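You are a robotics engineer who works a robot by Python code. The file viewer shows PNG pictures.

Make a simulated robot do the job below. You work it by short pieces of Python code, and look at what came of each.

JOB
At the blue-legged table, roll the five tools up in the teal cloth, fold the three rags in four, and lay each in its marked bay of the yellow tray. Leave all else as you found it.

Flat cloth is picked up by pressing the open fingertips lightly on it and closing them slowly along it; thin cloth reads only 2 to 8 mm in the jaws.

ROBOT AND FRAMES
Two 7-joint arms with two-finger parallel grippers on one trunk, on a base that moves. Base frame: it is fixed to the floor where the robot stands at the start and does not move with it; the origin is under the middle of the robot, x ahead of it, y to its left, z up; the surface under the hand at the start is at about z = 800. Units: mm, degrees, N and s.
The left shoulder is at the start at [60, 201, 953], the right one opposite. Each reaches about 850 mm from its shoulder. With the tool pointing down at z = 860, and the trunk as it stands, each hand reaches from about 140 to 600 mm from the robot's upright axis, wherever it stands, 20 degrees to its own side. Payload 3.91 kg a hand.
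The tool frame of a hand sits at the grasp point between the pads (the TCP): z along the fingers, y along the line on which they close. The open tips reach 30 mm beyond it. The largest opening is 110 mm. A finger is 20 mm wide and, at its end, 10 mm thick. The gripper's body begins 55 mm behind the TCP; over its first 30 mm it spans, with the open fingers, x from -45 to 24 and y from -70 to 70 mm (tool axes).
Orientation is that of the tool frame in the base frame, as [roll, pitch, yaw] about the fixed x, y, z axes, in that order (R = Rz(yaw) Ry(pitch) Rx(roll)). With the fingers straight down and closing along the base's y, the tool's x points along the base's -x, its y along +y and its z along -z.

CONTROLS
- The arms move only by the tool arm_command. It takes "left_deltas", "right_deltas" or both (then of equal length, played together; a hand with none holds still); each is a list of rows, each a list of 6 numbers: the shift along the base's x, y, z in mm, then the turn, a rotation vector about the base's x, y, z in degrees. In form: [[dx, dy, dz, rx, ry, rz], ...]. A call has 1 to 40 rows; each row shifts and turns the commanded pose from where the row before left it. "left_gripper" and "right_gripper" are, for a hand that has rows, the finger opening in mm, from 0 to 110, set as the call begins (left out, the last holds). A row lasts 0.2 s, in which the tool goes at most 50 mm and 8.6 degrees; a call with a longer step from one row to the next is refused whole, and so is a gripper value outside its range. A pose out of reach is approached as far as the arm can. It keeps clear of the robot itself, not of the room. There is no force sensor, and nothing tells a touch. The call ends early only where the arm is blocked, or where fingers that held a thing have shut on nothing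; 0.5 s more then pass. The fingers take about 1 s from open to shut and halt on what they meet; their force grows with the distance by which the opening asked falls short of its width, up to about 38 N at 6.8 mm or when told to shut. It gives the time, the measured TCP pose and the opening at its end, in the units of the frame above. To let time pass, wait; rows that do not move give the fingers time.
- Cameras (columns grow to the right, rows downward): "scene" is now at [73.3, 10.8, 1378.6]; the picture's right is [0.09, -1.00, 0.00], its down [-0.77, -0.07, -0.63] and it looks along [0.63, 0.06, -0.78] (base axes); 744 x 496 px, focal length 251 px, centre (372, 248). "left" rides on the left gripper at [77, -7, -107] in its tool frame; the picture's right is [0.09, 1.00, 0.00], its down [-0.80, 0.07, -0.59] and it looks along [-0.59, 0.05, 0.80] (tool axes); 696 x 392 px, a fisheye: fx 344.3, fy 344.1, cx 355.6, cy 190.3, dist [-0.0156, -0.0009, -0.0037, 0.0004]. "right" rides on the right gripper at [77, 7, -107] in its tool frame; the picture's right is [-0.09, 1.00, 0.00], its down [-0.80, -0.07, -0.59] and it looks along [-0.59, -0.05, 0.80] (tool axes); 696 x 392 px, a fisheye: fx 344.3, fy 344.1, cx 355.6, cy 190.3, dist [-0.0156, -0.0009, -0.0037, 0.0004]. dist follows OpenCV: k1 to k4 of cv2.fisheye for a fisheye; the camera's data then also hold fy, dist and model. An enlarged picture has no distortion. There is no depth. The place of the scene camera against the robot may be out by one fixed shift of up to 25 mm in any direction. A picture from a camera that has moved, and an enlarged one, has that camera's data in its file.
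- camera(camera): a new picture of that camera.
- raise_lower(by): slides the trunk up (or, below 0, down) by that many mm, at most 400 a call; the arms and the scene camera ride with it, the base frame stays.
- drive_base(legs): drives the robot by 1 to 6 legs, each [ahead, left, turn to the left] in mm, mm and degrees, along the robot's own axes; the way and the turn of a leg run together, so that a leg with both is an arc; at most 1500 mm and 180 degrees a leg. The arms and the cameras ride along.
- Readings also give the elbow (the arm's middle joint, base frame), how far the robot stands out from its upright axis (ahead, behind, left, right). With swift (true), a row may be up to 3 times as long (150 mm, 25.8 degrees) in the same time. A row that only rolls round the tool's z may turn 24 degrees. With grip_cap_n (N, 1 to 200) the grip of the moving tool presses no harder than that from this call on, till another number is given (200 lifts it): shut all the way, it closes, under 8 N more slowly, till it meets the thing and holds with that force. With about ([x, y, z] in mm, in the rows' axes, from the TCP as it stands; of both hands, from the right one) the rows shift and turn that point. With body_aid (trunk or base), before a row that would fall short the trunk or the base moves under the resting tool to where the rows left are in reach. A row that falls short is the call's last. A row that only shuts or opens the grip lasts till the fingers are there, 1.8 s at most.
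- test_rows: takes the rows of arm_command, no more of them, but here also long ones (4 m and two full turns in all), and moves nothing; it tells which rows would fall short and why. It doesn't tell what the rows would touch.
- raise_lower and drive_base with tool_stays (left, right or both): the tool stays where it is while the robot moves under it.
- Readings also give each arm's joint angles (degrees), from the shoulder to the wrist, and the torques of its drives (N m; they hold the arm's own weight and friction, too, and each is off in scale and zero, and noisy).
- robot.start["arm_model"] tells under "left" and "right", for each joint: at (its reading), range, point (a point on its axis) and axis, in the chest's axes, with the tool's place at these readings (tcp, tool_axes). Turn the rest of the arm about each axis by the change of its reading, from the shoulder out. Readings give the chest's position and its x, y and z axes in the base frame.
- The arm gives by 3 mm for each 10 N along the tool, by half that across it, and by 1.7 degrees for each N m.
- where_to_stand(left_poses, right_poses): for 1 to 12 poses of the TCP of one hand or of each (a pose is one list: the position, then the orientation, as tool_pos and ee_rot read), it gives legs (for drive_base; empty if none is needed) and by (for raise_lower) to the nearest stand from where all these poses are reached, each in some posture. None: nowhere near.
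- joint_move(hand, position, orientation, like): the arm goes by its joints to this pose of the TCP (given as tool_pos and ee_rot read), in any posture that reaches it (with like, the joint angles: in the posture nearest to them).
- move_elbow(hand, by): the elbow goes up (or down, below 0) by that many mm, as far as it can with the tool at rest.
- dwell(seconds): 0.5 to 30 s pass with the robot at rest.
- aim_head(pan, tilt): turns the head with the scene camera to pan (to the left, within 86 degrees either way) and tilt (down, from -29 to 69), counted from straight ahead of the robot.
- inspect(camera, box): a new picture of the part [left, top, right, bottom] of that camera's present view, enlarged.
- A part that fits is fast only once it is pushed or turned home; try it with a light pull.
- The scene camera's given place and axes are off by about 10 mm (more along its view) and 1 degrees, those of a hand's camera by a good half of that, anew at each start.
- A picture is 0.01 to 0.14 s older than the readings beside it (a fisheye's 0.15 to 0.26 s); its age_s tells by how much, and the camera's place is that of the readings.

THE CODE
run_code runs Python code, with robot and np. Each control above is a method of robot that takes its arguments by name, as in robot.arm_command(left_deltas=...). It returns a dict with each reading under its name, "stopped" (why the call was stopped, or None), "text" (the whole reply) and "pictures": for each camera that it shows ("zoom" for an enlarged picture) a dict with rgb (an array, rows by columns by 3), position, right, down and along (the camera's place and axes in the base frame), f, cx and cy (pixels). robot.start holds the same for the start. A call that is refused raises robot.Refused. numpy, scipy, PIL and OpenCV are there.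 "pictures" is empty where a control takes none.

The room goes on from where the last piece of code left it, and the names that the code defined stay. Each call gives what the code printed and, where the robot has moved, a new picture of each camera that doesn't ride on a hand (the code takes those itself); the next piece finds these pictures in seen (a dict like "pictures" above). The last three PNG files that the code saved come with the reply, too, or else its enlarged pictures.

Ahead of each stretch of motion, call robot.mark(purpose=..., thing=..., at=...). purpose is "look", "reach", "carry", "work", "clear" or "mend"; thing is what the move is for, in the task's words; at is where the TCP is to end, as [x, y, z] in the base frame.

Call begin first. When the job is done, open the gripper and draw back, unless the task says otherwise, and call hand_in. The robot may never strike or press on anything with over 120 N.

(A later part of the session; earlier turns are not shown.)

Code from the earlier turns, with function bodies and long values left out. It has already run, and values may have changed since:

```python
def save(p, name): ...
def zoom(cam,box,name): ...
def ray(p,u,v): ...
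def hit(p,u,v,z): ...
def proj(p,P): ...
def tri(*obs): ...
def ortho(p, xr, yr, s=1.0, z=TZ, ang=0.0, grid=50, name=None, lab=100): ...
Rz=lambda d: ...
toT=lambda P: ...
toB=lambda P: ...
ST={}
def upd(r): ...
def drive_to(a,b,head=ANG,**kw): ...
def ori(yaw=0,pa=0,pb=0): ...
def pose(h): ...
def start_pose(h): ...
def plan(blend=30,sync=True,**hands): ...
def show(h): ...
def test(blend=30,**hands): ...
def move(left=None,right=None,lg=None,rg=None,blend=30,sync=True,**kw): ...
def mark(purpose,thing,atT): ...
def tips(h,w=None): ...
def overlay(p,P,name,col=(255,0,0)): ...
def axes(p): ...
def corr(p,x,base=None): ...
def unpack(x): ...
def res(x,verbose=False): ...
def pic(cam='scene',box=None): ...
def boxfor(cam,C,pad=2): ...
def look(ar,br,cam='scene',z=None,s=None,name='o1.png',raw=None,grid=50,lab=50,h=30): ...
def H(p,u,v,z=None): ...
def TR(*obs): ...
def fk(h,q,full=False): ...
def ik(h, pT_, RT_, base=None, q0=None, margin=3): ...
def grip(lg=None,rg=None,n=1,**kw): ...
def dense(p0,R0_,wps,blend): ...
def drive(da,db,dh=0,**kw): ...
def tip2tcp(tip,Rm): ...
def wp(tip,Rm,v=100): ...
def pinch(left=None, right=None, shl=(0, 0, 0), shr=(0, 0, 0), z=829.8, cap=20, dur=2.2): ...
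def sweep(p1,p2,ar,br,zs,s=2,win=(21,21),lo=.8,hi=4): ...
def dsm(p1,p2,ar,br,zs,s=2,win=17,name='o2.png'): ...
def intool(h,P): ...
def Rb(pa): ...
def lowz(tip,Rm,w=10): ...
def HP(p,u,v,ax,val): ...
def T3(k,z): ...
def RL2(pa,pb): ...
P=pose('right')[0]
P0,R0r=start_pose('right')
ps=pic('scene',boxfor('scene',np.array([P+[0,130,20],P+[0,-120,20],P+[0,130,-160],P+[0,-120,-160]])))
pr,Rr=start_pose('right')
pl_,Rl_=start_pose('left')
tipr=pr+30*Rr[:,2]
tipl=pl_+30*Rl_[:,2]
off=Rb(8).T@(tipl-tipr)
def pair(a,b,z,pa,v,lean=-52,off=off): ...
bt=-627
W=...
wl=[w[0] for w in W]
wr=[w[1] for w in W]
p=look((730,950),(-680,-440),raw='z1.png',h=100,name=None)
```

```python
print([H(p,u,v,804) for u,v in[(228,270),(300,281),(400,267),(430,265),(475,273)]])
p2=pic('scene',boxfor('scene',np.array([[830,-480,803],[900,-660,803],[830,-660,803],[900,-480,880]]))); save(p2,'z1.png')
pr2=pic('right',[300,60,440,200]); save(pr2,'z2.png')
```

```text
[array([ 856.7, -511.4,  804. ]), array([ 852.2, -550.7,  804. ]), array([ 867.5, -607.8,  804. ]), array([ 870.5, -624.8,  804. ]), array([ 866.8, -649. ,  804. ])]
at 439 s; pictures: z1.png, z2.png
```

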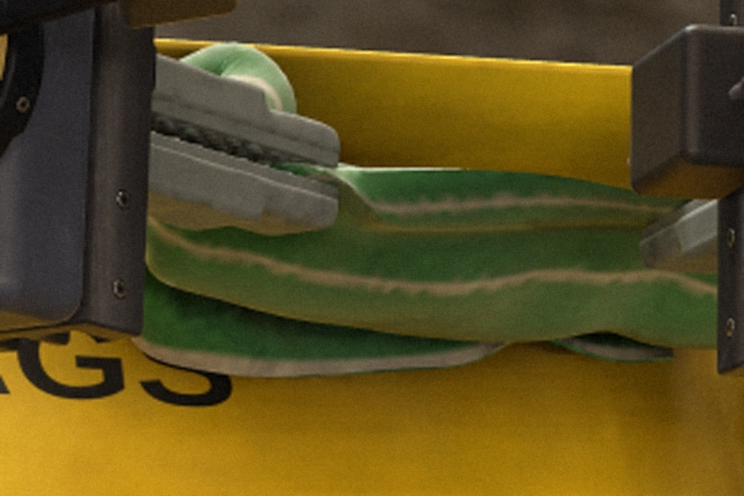

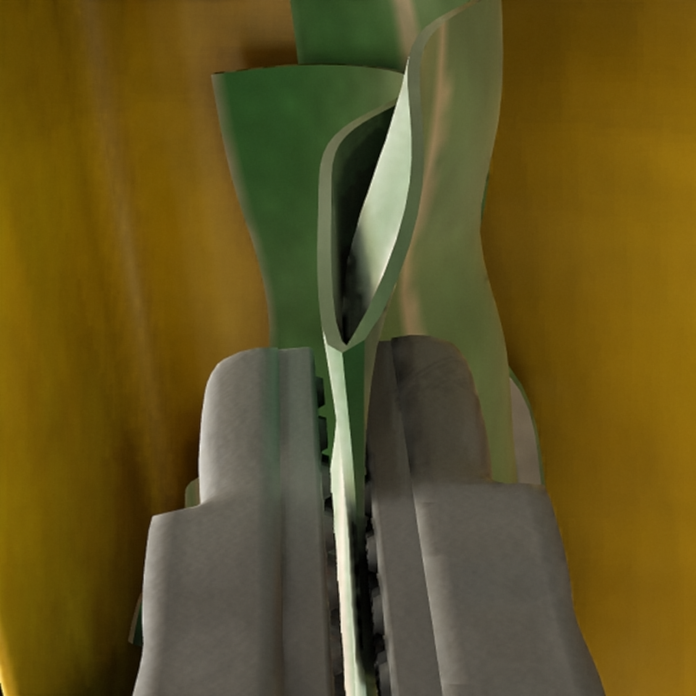

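```python
W=[pair(875,bt,950,45,110),pair(905,bt,985,62,110),pair(920,bt,970,70,90),pair(920,bt,930,70,80),pair(890,bt,905,55,80),pair(850,bt,868,35,80),pair(820,bt,838,21,60)]
wl=[w[0] for w in W]; wr=[w[1] for w in W]
test(left=wl,right=wr,blend=15)
def low(w):
    tcp,Rm=w[0],w[1]; P_=np.array([tcp+Rm@np.array([x,y,z]) for x in(-45,24) for y in(-70,70) for z in(-55,-85,-115)]); return P_[P_[:,2].argmin()].round()
for a_,b_ in zip(wl,wr): print(low(a_),low(b_))
```

```text
18 rows: every row is in reach
[ 794. -432.  929.] [ 765. -582.  961.]
[ 834. -432.  941.] [ 797. -582.  963.]
[ 856. -432.  917.] [ 816. -582.  933.]
[ 856. -432.  877.] [ 816. -582.  893.]
[ 814. -432.  870.] [ 780. -582.  896.]
[ 767. -432.  862.] [ 744. -582.  897.]
[ 738. -432.  852.] [ 724. -582.  892.]
at 439 s; pictures: scene
```

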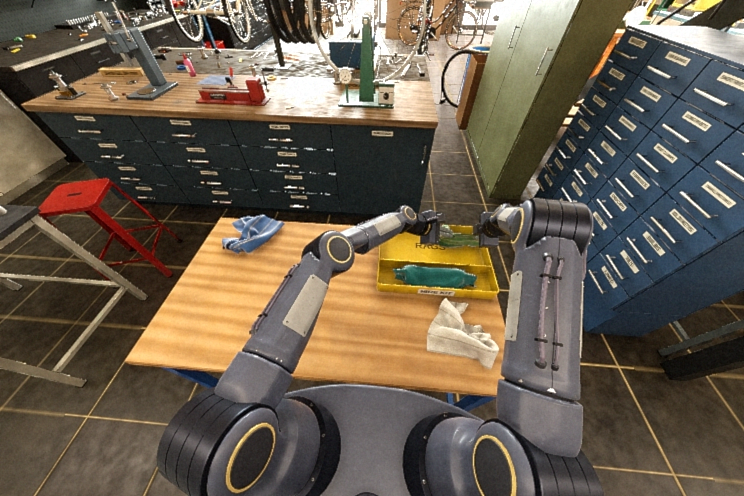

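```python
mark('mend','green rag: lay it in without the tuck',wr[-1][0])
r=move(left=wl[:3],right=wr[:3],blend=15)
p=look((860,1000),(-680,-440),raw='z1.png',h=170,name=None)
pr2=pic('right',[130,0,560,260]); save(pr2,'z2.png'); pl2=pic('left',[130,0,560,300]); save(pl2,'z3.png')
```

```text
left T [ 878.9 -505.6  983.4] z [ 0.58 -0.79 -0.21] y [-0.33  0.01 -0.94] w 3.5 q [-5, 100, 61, 31, 0, 13, 16]
right T [ 890.7 -629.2  980.2] z [ 0.94  0.   -0.34] y [-0.34  0.   -0.94] w 2.7 q [36, 65, 36, 72, 0, -20, -146]
at 442 s; pictures: scene, z1.png, z2.png, z3.png
```

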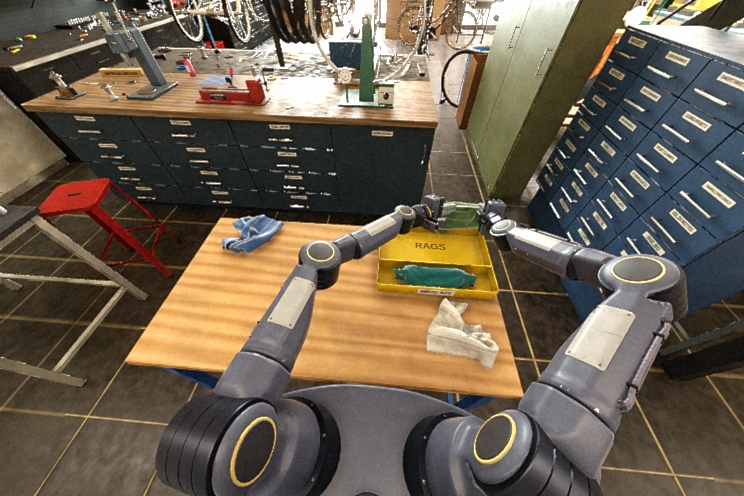

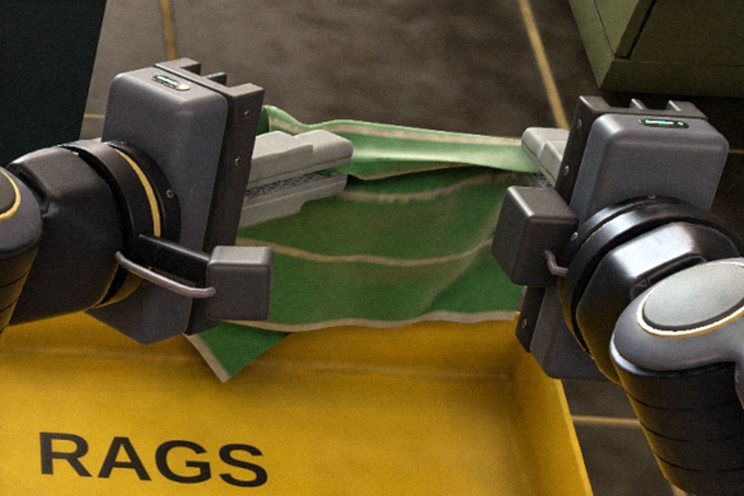

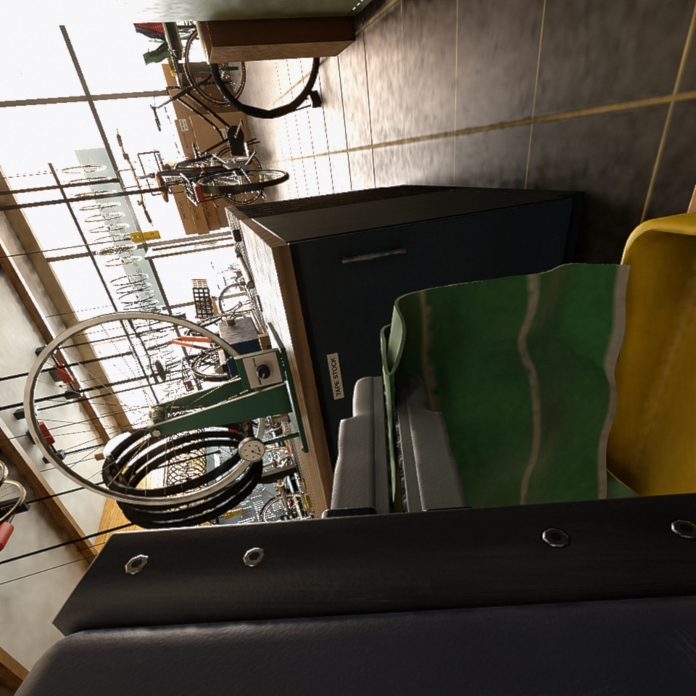

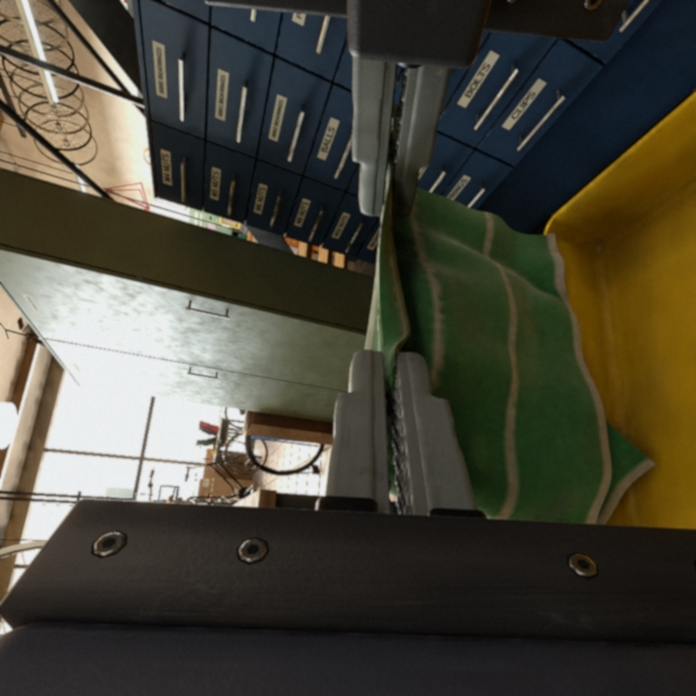

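```python
W=[pair(820,-560,1050,45,170),pair(560,-320,1150,0,190)]
wl=[w[0] for w in W]; wr=[w[1] for w in W]
test(left=wl,right=wr,blend=60)
mark('mend','green rag: spread it again',wr[-1][0])
r=move(left=wl,right=wr,blend=60)
if not r['bad']:
    grip(lg=50,n=2)
    wl=[wp([550,-150,1200],ori(90,0,-52),150),wp([510,-60,1120],ori(90,0,-62),150)]
    wr=[wp([558,-320,1152],ori(70),150),wp([550,-310,1160],ori(-50),150)]
    r=move(left=wl,right=wr,blend=30)
P=pose('right')[0]
ps=pic('scene',boxfor('scene',np.array([P+[0,200,20],P+[0,-160,20],P+[0,200,-380],P+[0,-160,-380]]))); save(ps,'z1.png')
pl=pic('left'); save(pl,'z2.png'); pr=pic('right'); save(pr,'z3.png')
```

```text
15 rows: every row is in reach
left T [ 559.1 -195.9 1194.1] z [-0.   -0.79 -0.61] y [-1.    0.01 -0.  ] w 3.5 q [22, 16, 27, 101, 28, 65, 82]
right T [ 559.4 -320.9 1180.5] z [-0.    0.01 -1.  ] y [-1.  0.  0.] w 2.7 q [-75, 45, -69, 86, 23, 80, -83]
t 447.5 w 50.5 2.7
left T [ 510.5  -33.2 1133.8] z [-0.   -0.88 -0.47] y [-1.    0.01 -0.01] w 50.5 q [47, 18, 19, 102, 31, 84, 52]
right T [ 550.  -311.1 1189.8] z [ 0. -0. -1.] y [0.76 0.64 0.  ] w 2.7 q [-80, 68, -99, 86, 49, 96, 38]
at 452 s; pictures: scene, z1.png, z2.png, z3.png
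```

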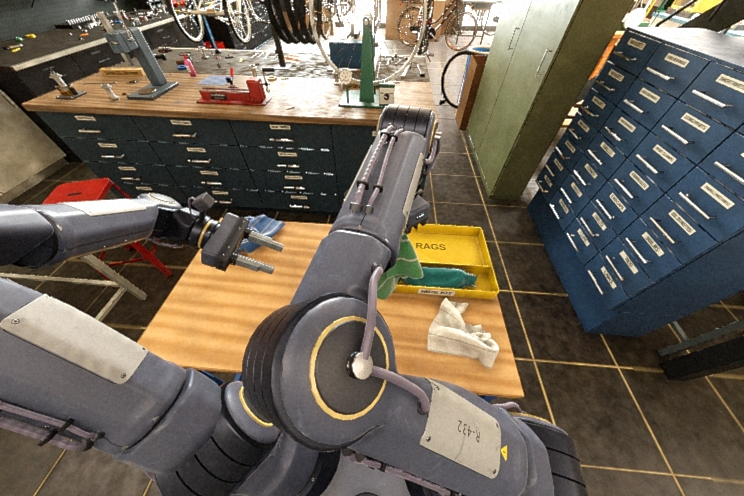

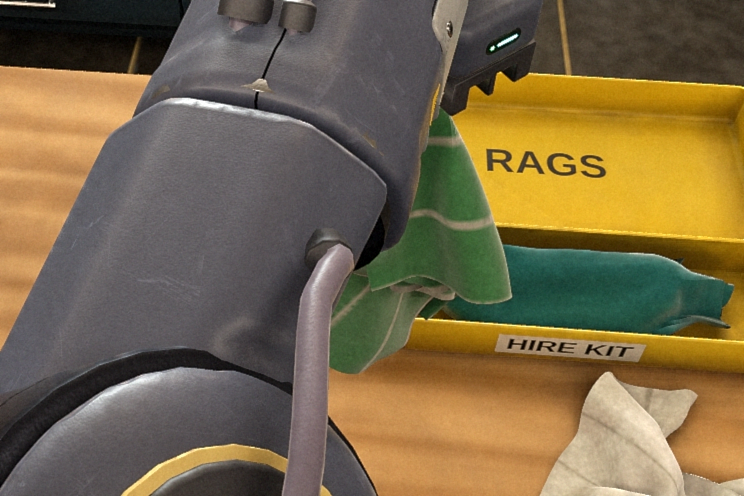

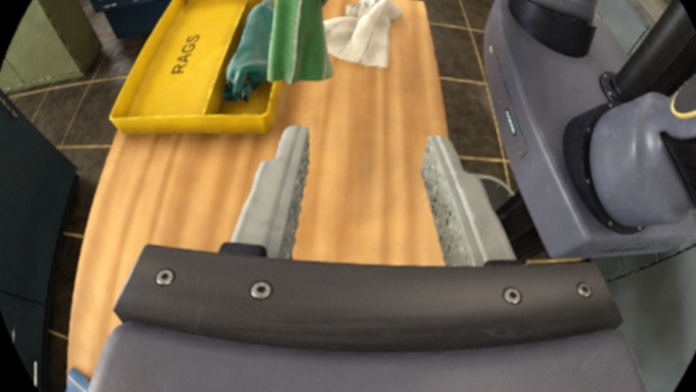

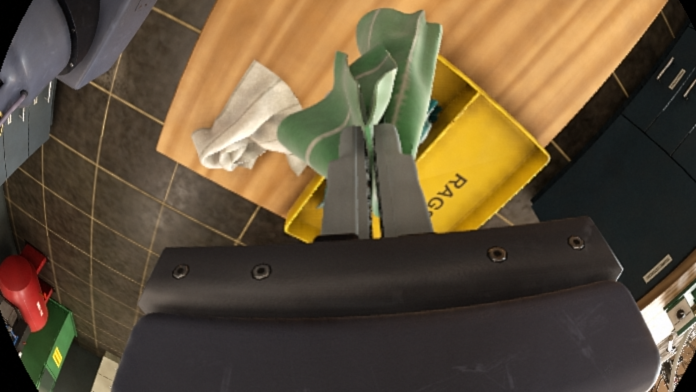

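```python
pl=pic('left',[200,0,420,110]); save(pl,'z1.png'); pr=pic('right',[250,0,480,200]); save(pr,'z2.png')
```

```text
at 454 s; pictures: z1.png, z2.png
```

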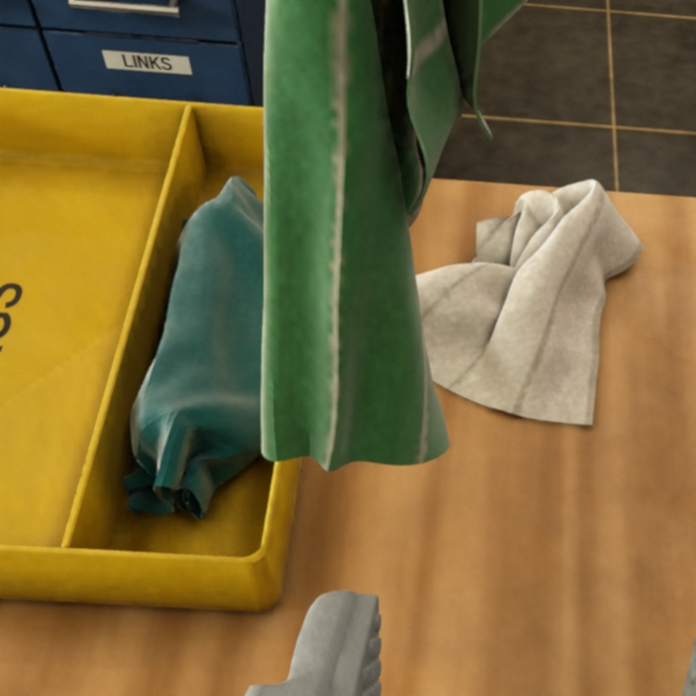

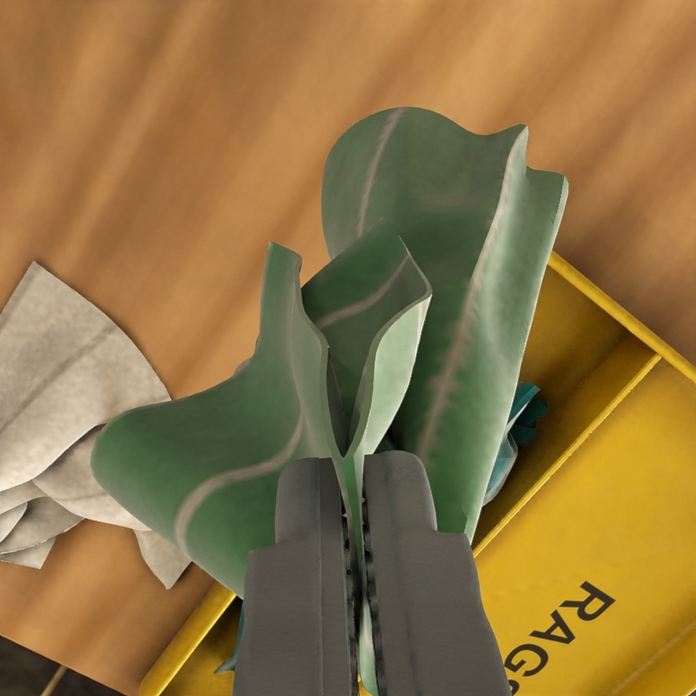

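```python
for uv in[(272,243),(300,262)]:
    print(uv,TR((pl,492,138),(pr,*uv)),TR((ps,372,290),(pr,*uv)))
print('ps-pl',TR((ps,372,290),(pl,492,138)))
for uv in[(385,225),(400,236),(432,293)]:
    print(uv,TR((pl,413,222),(pr,*uv)),TR((pl,408,75),(pr,*uv)))
print('bottom',TR((pl,328,470),(pr,525,125)),TR((pl,423,462),(pr,398,108)))
```

```text
(272, 243) (array([ 523.7, -303.7, 1058.7]), [0.6, 0.6]) (array([ 524.2, -303.6, 1057.8]), [0.4, 0.4])
(300, 262) (array([ 527.9, -302.6, 1060.2]), [4.7, 4.7]) (array([ 534.2, -305.1, 1043.5]), [1.7, 1.7])
ps-pl (array([ 523.2, -303.1, 1059. ]), [0.1, 0.1])
(385, 225) (array([ 549.2, -286.4, 1038.7]), [0.1, 0.1]) (array([ 544.4, -280. , 1087.5]), [4.3, 4.3])
(400, 236) (array([ 551.7, -286. , 1039.5]), [2.4, 2.4]) (array([ 546.4, -279.9, 1088. ]), [2.3, 2.3])
(432, 293) (array([ 560. , -291.6, 1038.9]), [10.9, 10.9]) (array([ 553.5, -285. , 1087. ]), [4.5, 4.5])
bottom (array([ 583.7, -245. ,  958.8]), [0.1, 0.1]) (array([ 547. , -266.2,  944.4]), [0.4, 0.4])
at 454 s; pictures: none, as the robot has not moved
```

```python
def match(p,uv,q,poly):
    poly=np.array(poly,float); best=None
    for i in range(len(poly)-1):
        for t in np.linspace(0,1,25):
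            w=poly[i]*(1-t)+poly[i+1]*t; X,e=TR((p,*uv),(q,*w))
            if best is None or e[0]<best[1]: best=(X,e[0],w.round())
    return best
side=[(272,243),(266,290),(260,340),(250,365),(220,385),(160,402),(115,418),(92,455)]
for uv in[(385,285),(400,280),(440,283),(470,300),(505,300)]: print(uv,match(ps,uv,pr,side))
free=[(272,243),(300,260),(302,300),(328,350),(330,420),(345,455)]
for uv in[(478,105),(480,60),(482,5)]: print(uv,match(pl,uv,pr,free))
```

```text
(385, 285) (array([ 527.6, -310.7, 1058.8]), 0.0, array([268., 274.]))
(400, 280) (array([ 531.8, -319.4, 1059. ]), 0.1, array([264., 311.]))
(440, 283) (array([ 533.4, -343.6, 1056.6]), 0.0, array([222., 383.]))
(470, 300) (array([ 516.8, -359.9, 1066.3]), 0.0, array([138., 410.]))
(505, 300) (array([ 513. , -377.5, 1072.9]), 1.7, array([ 92., 455.]))
(478, 105) (array([ 528. , -300.8, 1070.2]), 0.1, array([290., 254.]))
(480, 60) (array([ 527.8, -297.6, 1084.9]), 0.1, array([295., 257.]))
(482, 5) (array([ 527.7, -295.2, 1100.4]), 0.0, array([300., 267.]))
at 454 s; pictures: none, as the robot has not moved
```

```python
Rg=Rz(20)@ori(90,0,-90); nrm=-Rg[:,1]; print(Rg.round(2))
tip=np.array([531,-322.5,1070.5])-5*nrm*np.sign(nrm[0])
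wl=[wp(tip-70*Rg[:,2],Rg,170),wp(tip-28*Rg[:,2],Rg,80)]
test(left=wl+[wp(tip,Rg,60)])
mark('mend','green rag: first corner',tip2tcp(tip,Rg))
r=move(left=wl,lg=32,blend=30)
pl=pic('left',[250,20,470,200]); save(pl,'z1.png'); pr=pic('right',[250,0,480,200]); save(pr,'z2.png')
```

```text
[[ 0.   -0.94  0.34]
 [-0.   -0.34 -0.94]
 [ 1.   -0.   -0.  ]]
13 rows: every row is in reach
left T [ 506.9 -269.9 1070.9] z [ 0.34 -0.94 -0.  ] y [-0.94 -0.34 -0.  ] w 32.4 q [39, 47, 34, 134, 95, 47, -6]
at 456 s; pictures: scene, z1.png, z2.png
```

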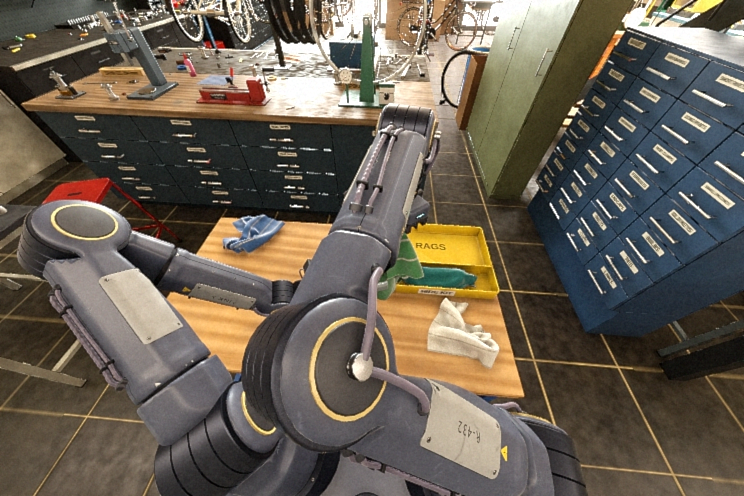

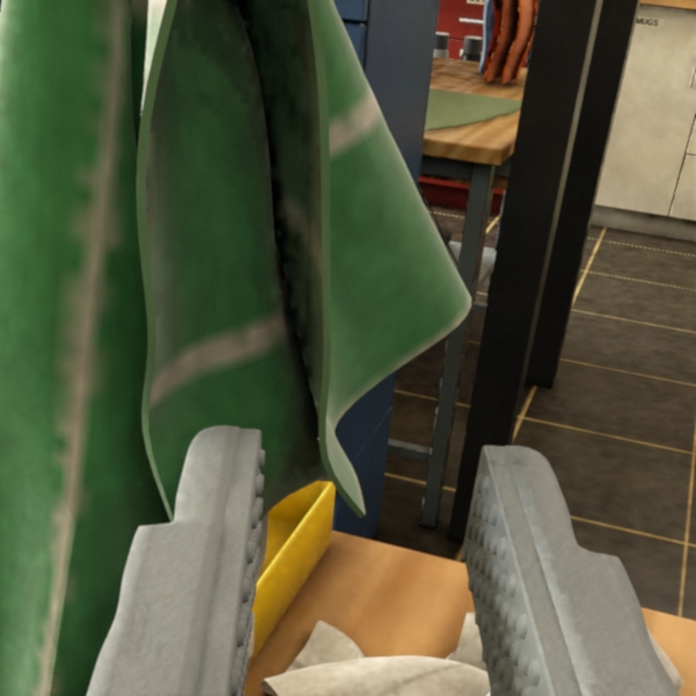

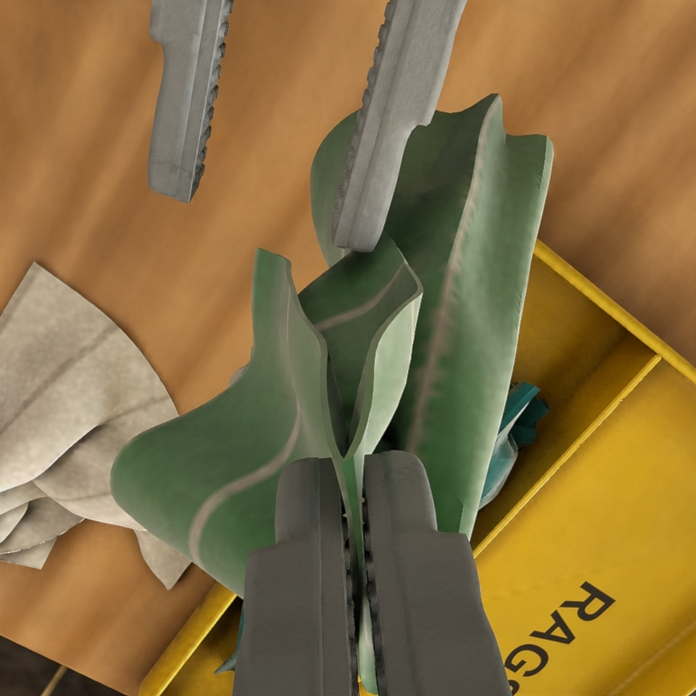

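```python
r=move(left=[wp(tip,Rg,60)])
grip(lg=0,n=5,grip_cap_n=20)
save(pic('right',[250,0,480,200]),'z3.png')
if ST['left_grip_width']>0.8:
    wr=[wp([565,-370,1190],ori(-60,0,10),170),wp([560,-480,1150],ori(-80,0,40),200),wp([540,-480,1060],ori(-90,0,66),170)]
    wl=[wp([528,-305,1085],Rz(15)@ori(90,0,-85),40),wp([525,-250,1160],Rz(5)@ori(90,0,-55),120),wp([530,-235,1235],ori(90,0,-25),120)]
    rows,_=plan(40,True,left=wl,right=wr); t=robot.test_rows(left_deltas=rows['left'][:40],right_deltas=rows['right'][:40]); print(t['text'])
```

```text
left T [ 517.2 -295.  1070.8] z [ 0.34 -0.94 -0.  ] y [-0.94 -0.34 -0.  ] w 32.4 q [35, 50, 35, 133, 102, 45, -11]
t 460.6 w 1.9 2.7
every row is in reach
at 461 s; pictures: scene, z3.png
```

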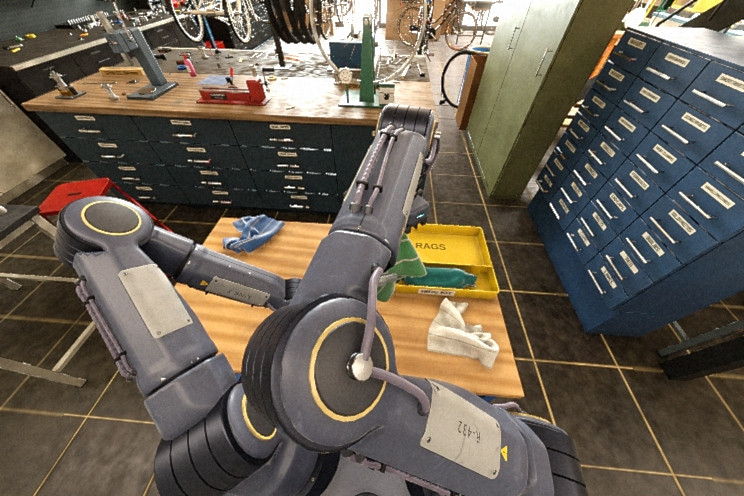

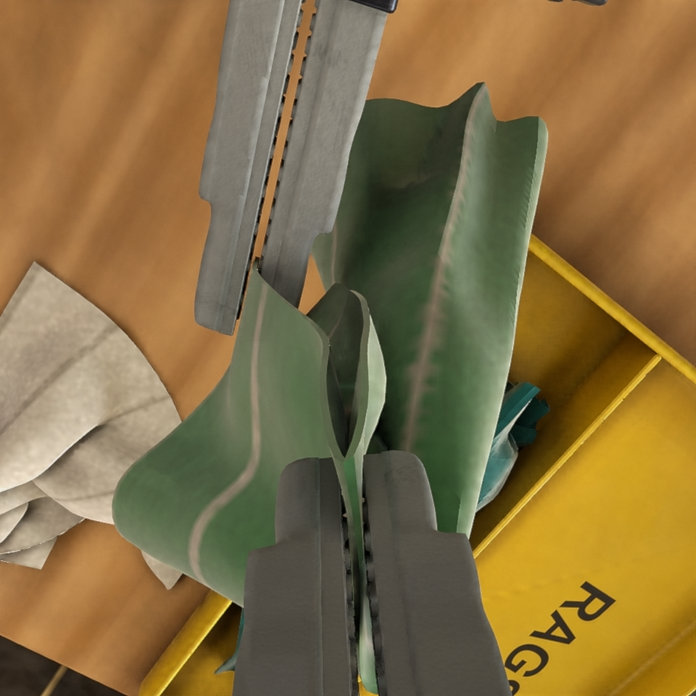

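```python
wl=[wp([520,-262,1100],Rz(12)@ori(90,0,-80),130),wp([525,-234,1190],ori(90,0,-60),130)]
mark('mend','green rag: hang it from one corner',[530,-235,1260])
r=move(left=wl,blend=25)
if not r['bad']:
    grip(rg=56,n=2)
    wr=[wp([565,-370,1200],ori(-60,0,10),170),wp([560,-480,1160],ori(-80,0,40),200),wp([540,-470,1070],ori(-90,0,66),170)]
    wl=[wp([527,-230,1215],ori(90,0,-50),60),wp([530,-230,1235],ori(90,0,-35),60),wp([530,-230,1240],ori(90,0,-25),60)]
    r=move(left=wl,right=wr,blend=40)
P=pose('left')[0]
ps=pic('scene',boxfor('scene',np.array([P+[0,160,20],P+[0,-200,20],P+[0,160,-460],P+[0,-200,-460]]))); save(ps,'z1.png')
pl=pic('left'); save(pl,'z2.png'); pr=pic('right'); save(pr,'z3.png')
```

```text
left T [ 525.7 -209.2 1204.2] z [ 0.   -0.86 -0.5 ] y [-1.    0.   -0.01] w 1.9 q [26, 11, 30, 109, 38, 64, 75]
t 463.8 w 1.9 55.6
left T [ 531.1 -218.1 1267.7] z [ 0.   -0.42 -0.91] y [-1.  0. -0.] w 1.9 q [5, 11, 34, 89, -2, 79, 118]
right T [ 539.7 -498.9 1081.9] z [ 0.    0.91 -0.41] y [ 1. -0. -0.] w 55.6 q [-17, 42, -60, 105, 63, 100, 26]
at 468 s; pictures: scene, z1.png, z2.png, z3.png
```

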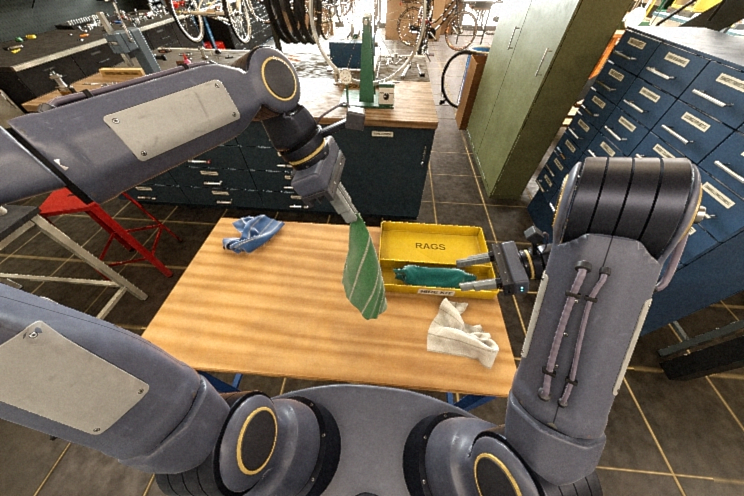

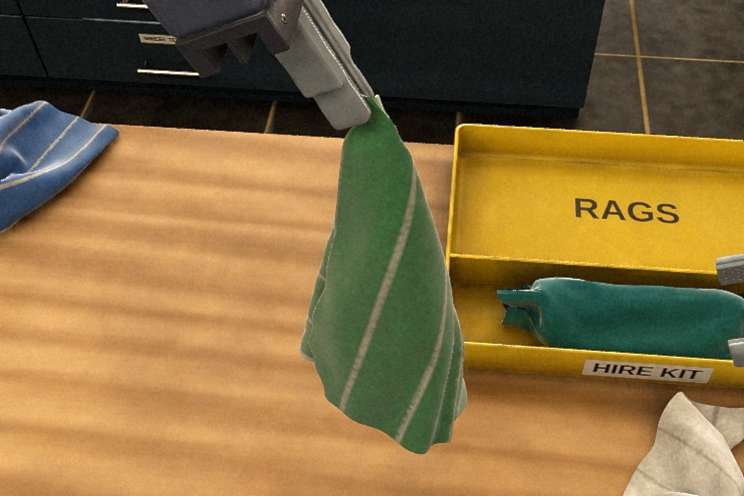

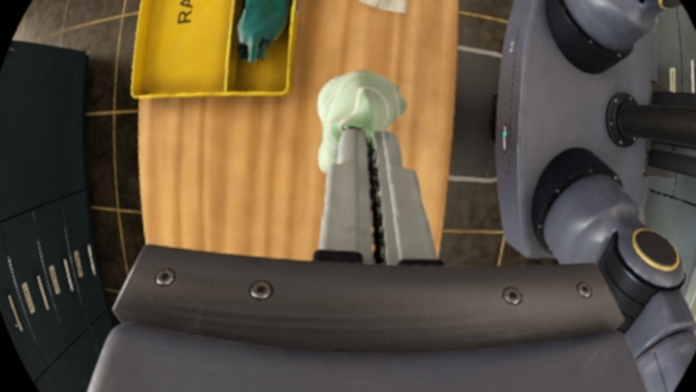

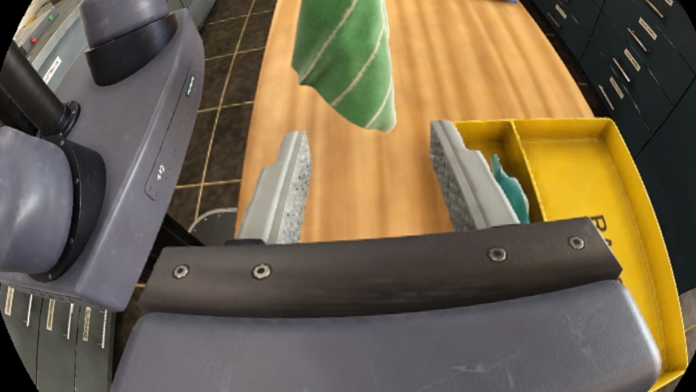

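```python
pl=pic('left',[280,40,440,200]); save(pl,'z2.png'); pr=pic('right',[250,0,440,150]); save(pr,'z3.png')
save(pic('scene',[335,195,385,245]),'z1.png')
```

```text
at 471 s; pictures: z2.png, z3.png, z1.png
```

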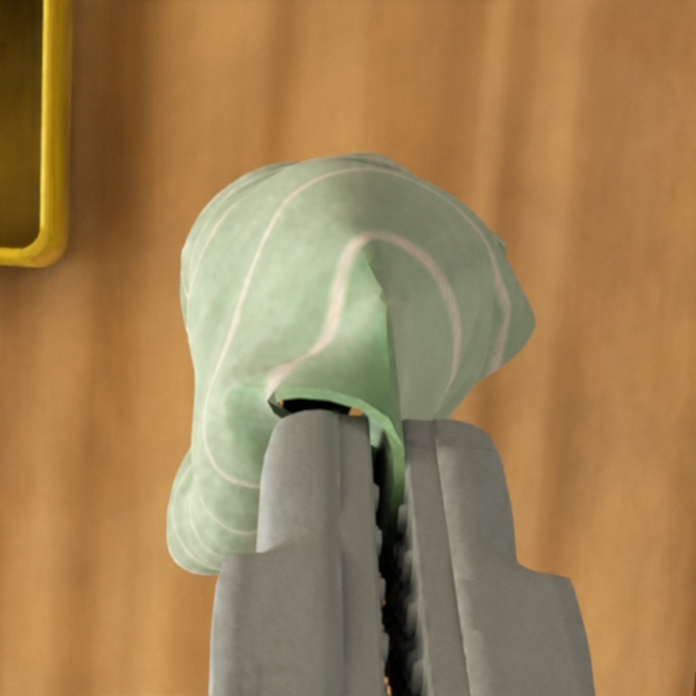

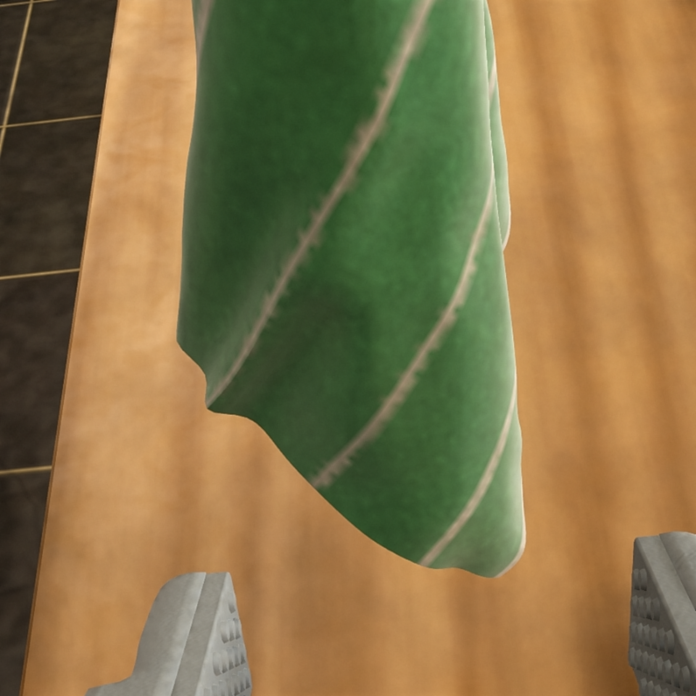

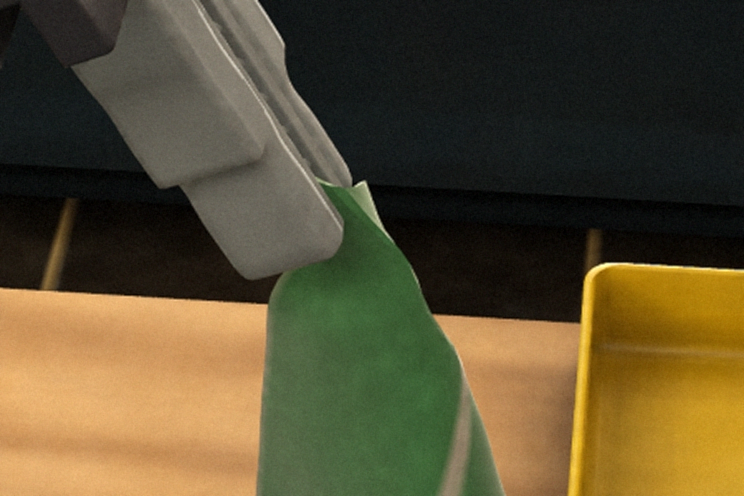

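```python
Rl0=ori(90,0,-25)
for sg in(-1,1):
    wl=[wp([530,-230+10*k,1240-8*k],Rz(sg*60*k)@ori(90,0,-25+3*k),150) for k in(1,2,3)]
    test(left=wl,blend=5)
```

```text
24 rows: every row is in reach
24 rows: left hand would fall short: row 12, 13, 14, 15, 16, 17, 18, 19, 20, 21, 22, 23, 24 (row 12: the arm would meet the robot's body; short by 1.0 mm and 7.0 degrees; another posture of the arm reaches the last pose; with body_aid the robot looks for a place from which the rows are in reach)
at 471 s; pictures: scene
```

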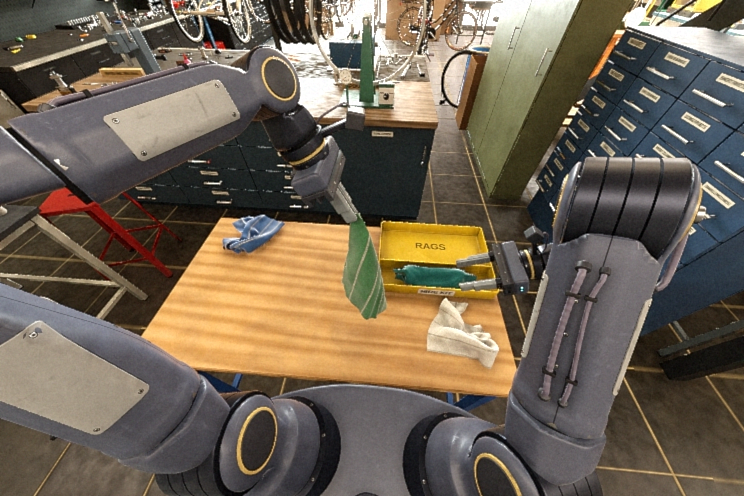

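```python
wl=[wp([530,-230,1240-6*k],Rz(-60*k)@ori(90,0,-25+3*k),150) for k in(1,2,3)]
r=move(left=wl,blend=5)
upd(robot.dwell(seconds=0.5))
P=pose('left')[0]
ps=pic('scene',boxfor('scene',np.array([P+[0,130,-100],P+[0,-160,-100],P+[0,130,-460],P+[0,-160,-460]]))); save(ps,'z1.png')
pl=pic('left',[260,20,460,220]); save(pl,'z2.png'); pr=pic('right',[250,0,450,160]); save(pr,'z3.png')
```

```text
left T [ 531.7 -239.6 1250.9] z [ 0.    0.28 -0.96] y [ 1.   -0.01  0.  ] w 1.9 q [-14, 31, 42, 79, -41, 108, -35]
at 477 s; pictures: scene, z1.png, z2.png, z3.png
```

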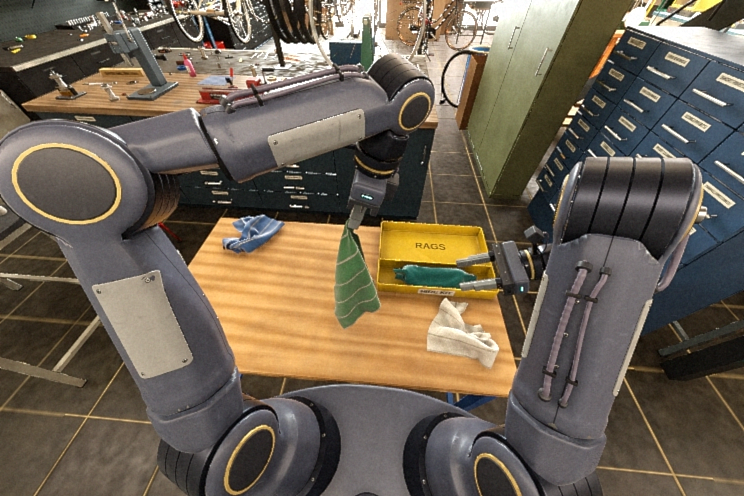

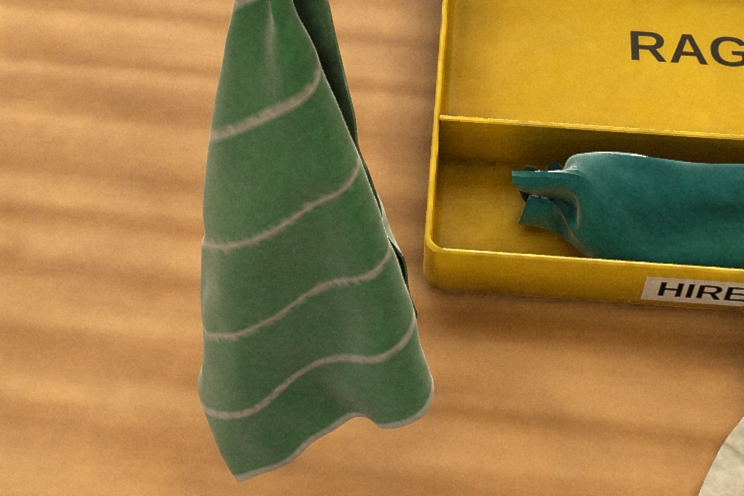

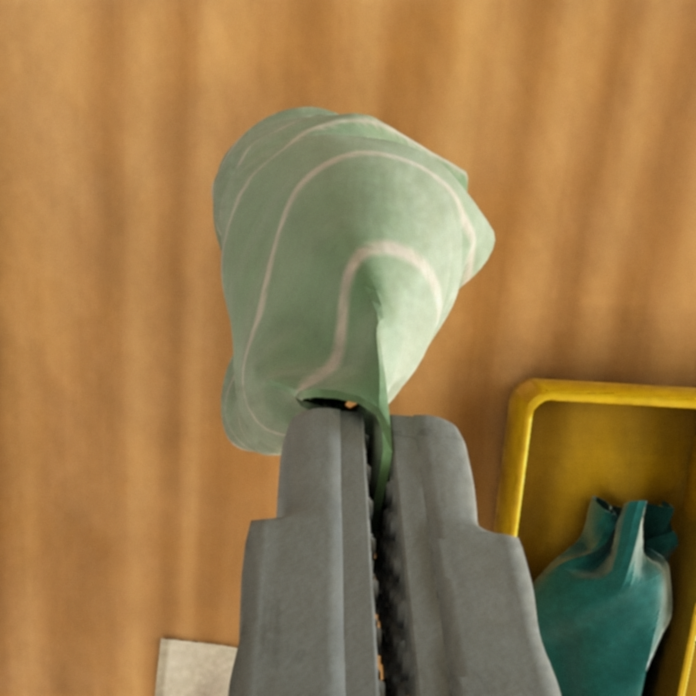

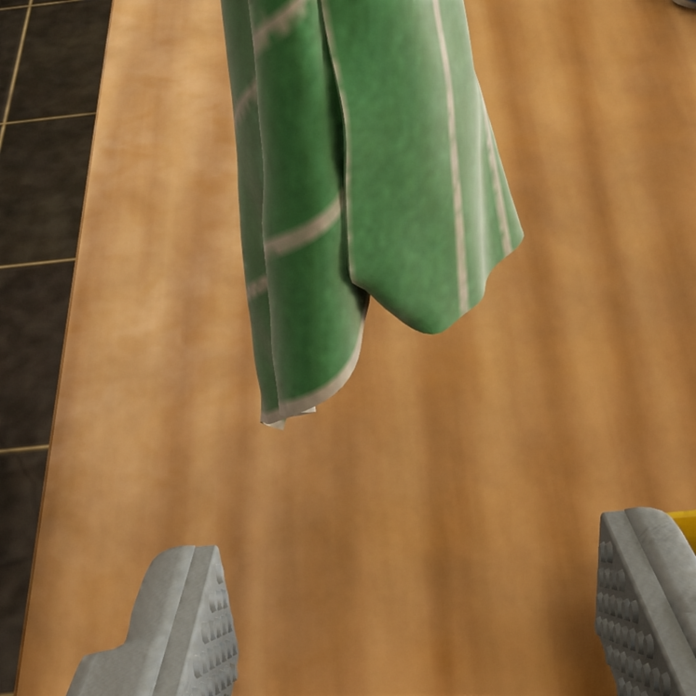

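```python
ps=pic('scene',[355,265,400,325]); save(ps,'z1.png')
pr=pic('right',[300,30,400,130]); save(pr,'z2.png')
```

```text
at 478 s; pictures: z1.png, z2.png
```

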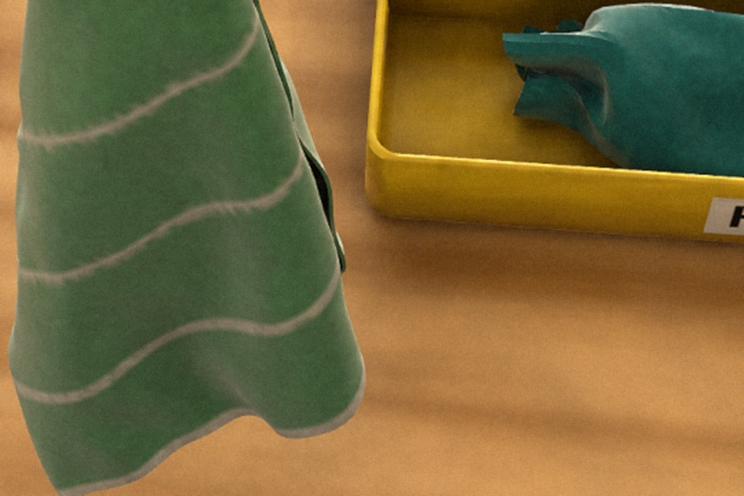

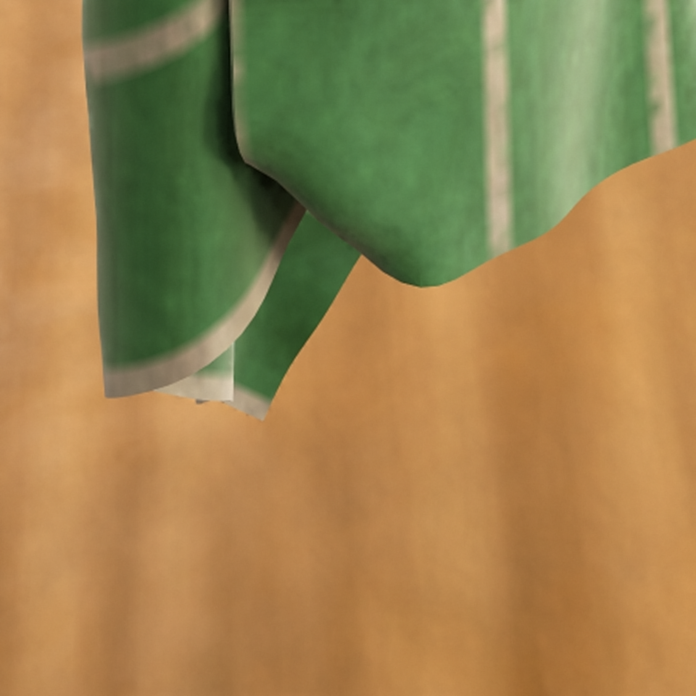

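```python
ps=pic('scene',[325,215,385,280]); save(ps,'z1.png')
pr=pic('right',[200,0,480,60]); save(pr,'z2.png')
print(H(ps,372,248,1150))
```

```text
[ 534.8 -229.9 1150. ]
at 478 s; pictures: z1.png, z2.png
```

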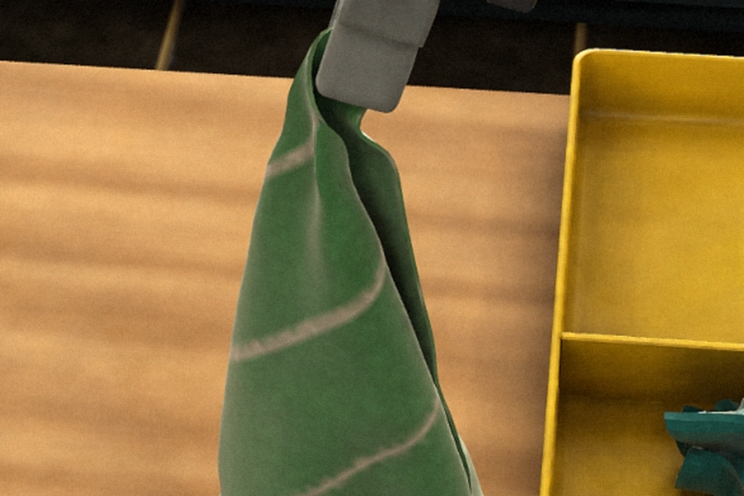

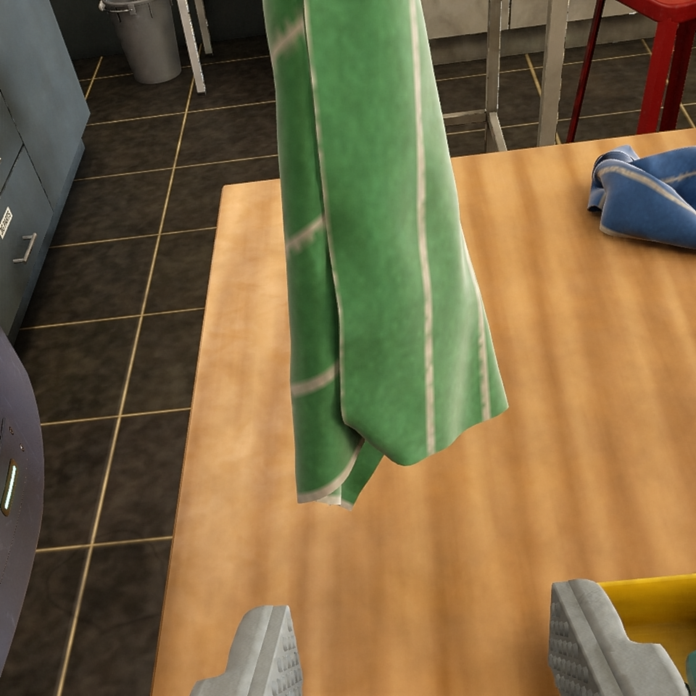

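```python
Rg=ori(-90,0,75)
wr=[wp([522,-300,1150],Rg,150)]
test(right=wr)
mark('mend','green rag: top edge',wr[-1][0])
r=move(right=wr,rg=26)
ps=pic('scene',[325,215,395,290]); save(ps,'z1.png')
pr=pic('right',[270,10,450,190]); save(pr,'z2.png')
```

```text
8 rows: every row is in reach
right T [ 521.9 -330.6 1157.7] z [-0.    0.97 -0.26] y [ 1. -0. -0.] w 25.4 q [-43, 32, -55, 117, 79, 87, 40]
at 480 s; pictures: scene, z1.png, z2.png
```

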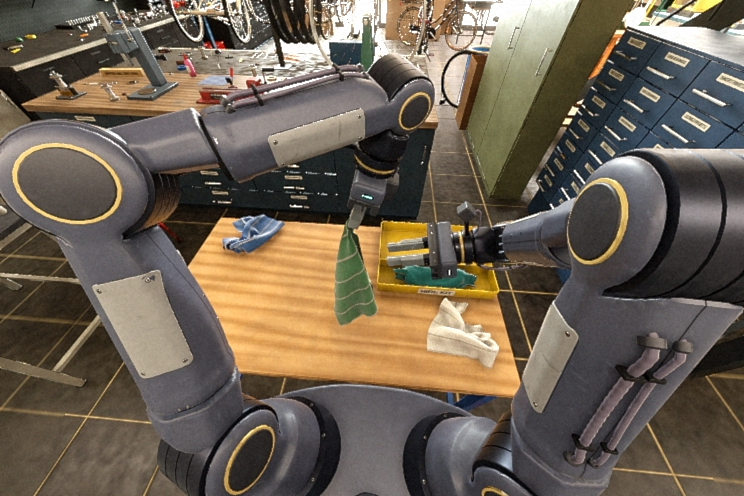

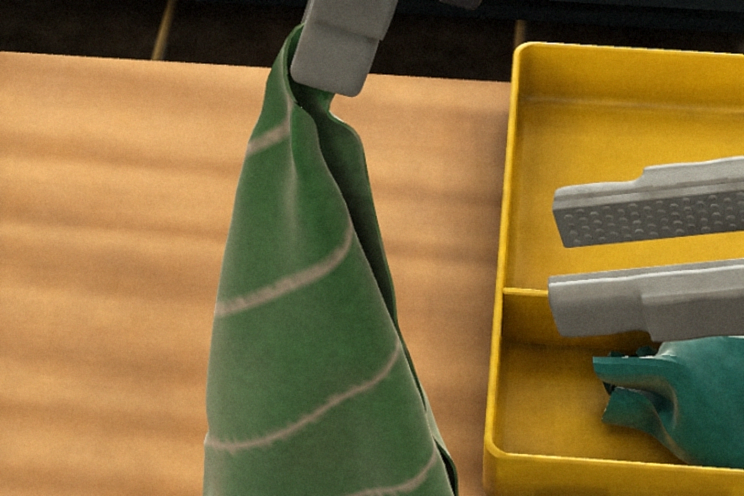

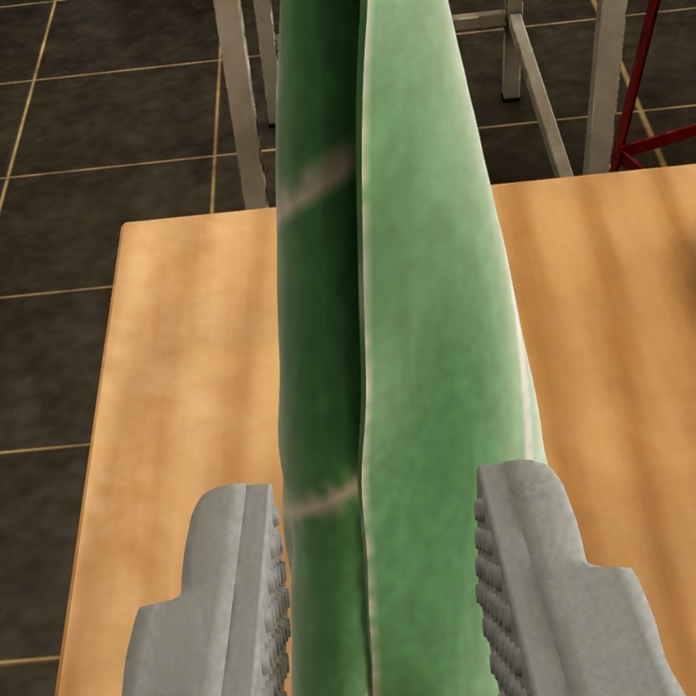

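```python
wl=[wp([530,-215,1235],ori(-90,0,-55),120)]
test(left=wl)
r=move(left=wl)
upd(robot.dwell(seconds=0.5))
ps=pic('scene',[310,205,400,335]); save(ps,'z1.png')
pr=pic('right',[240,0,480,240]); save(pr,'z2.png'); save(pic('left'),'z3.png')
```

```text
10 rows: every row is in reach
left T [ 532.  -190.5 1252.6] z [-0.   -0.82 -0.57] y [ 1.   -0.01  0.  ] w 1.9 q [42, 10, 50, 100, 29, 71, -92]
at 484 s; pictures: scene, z1.png, z2.png, z3.png
```

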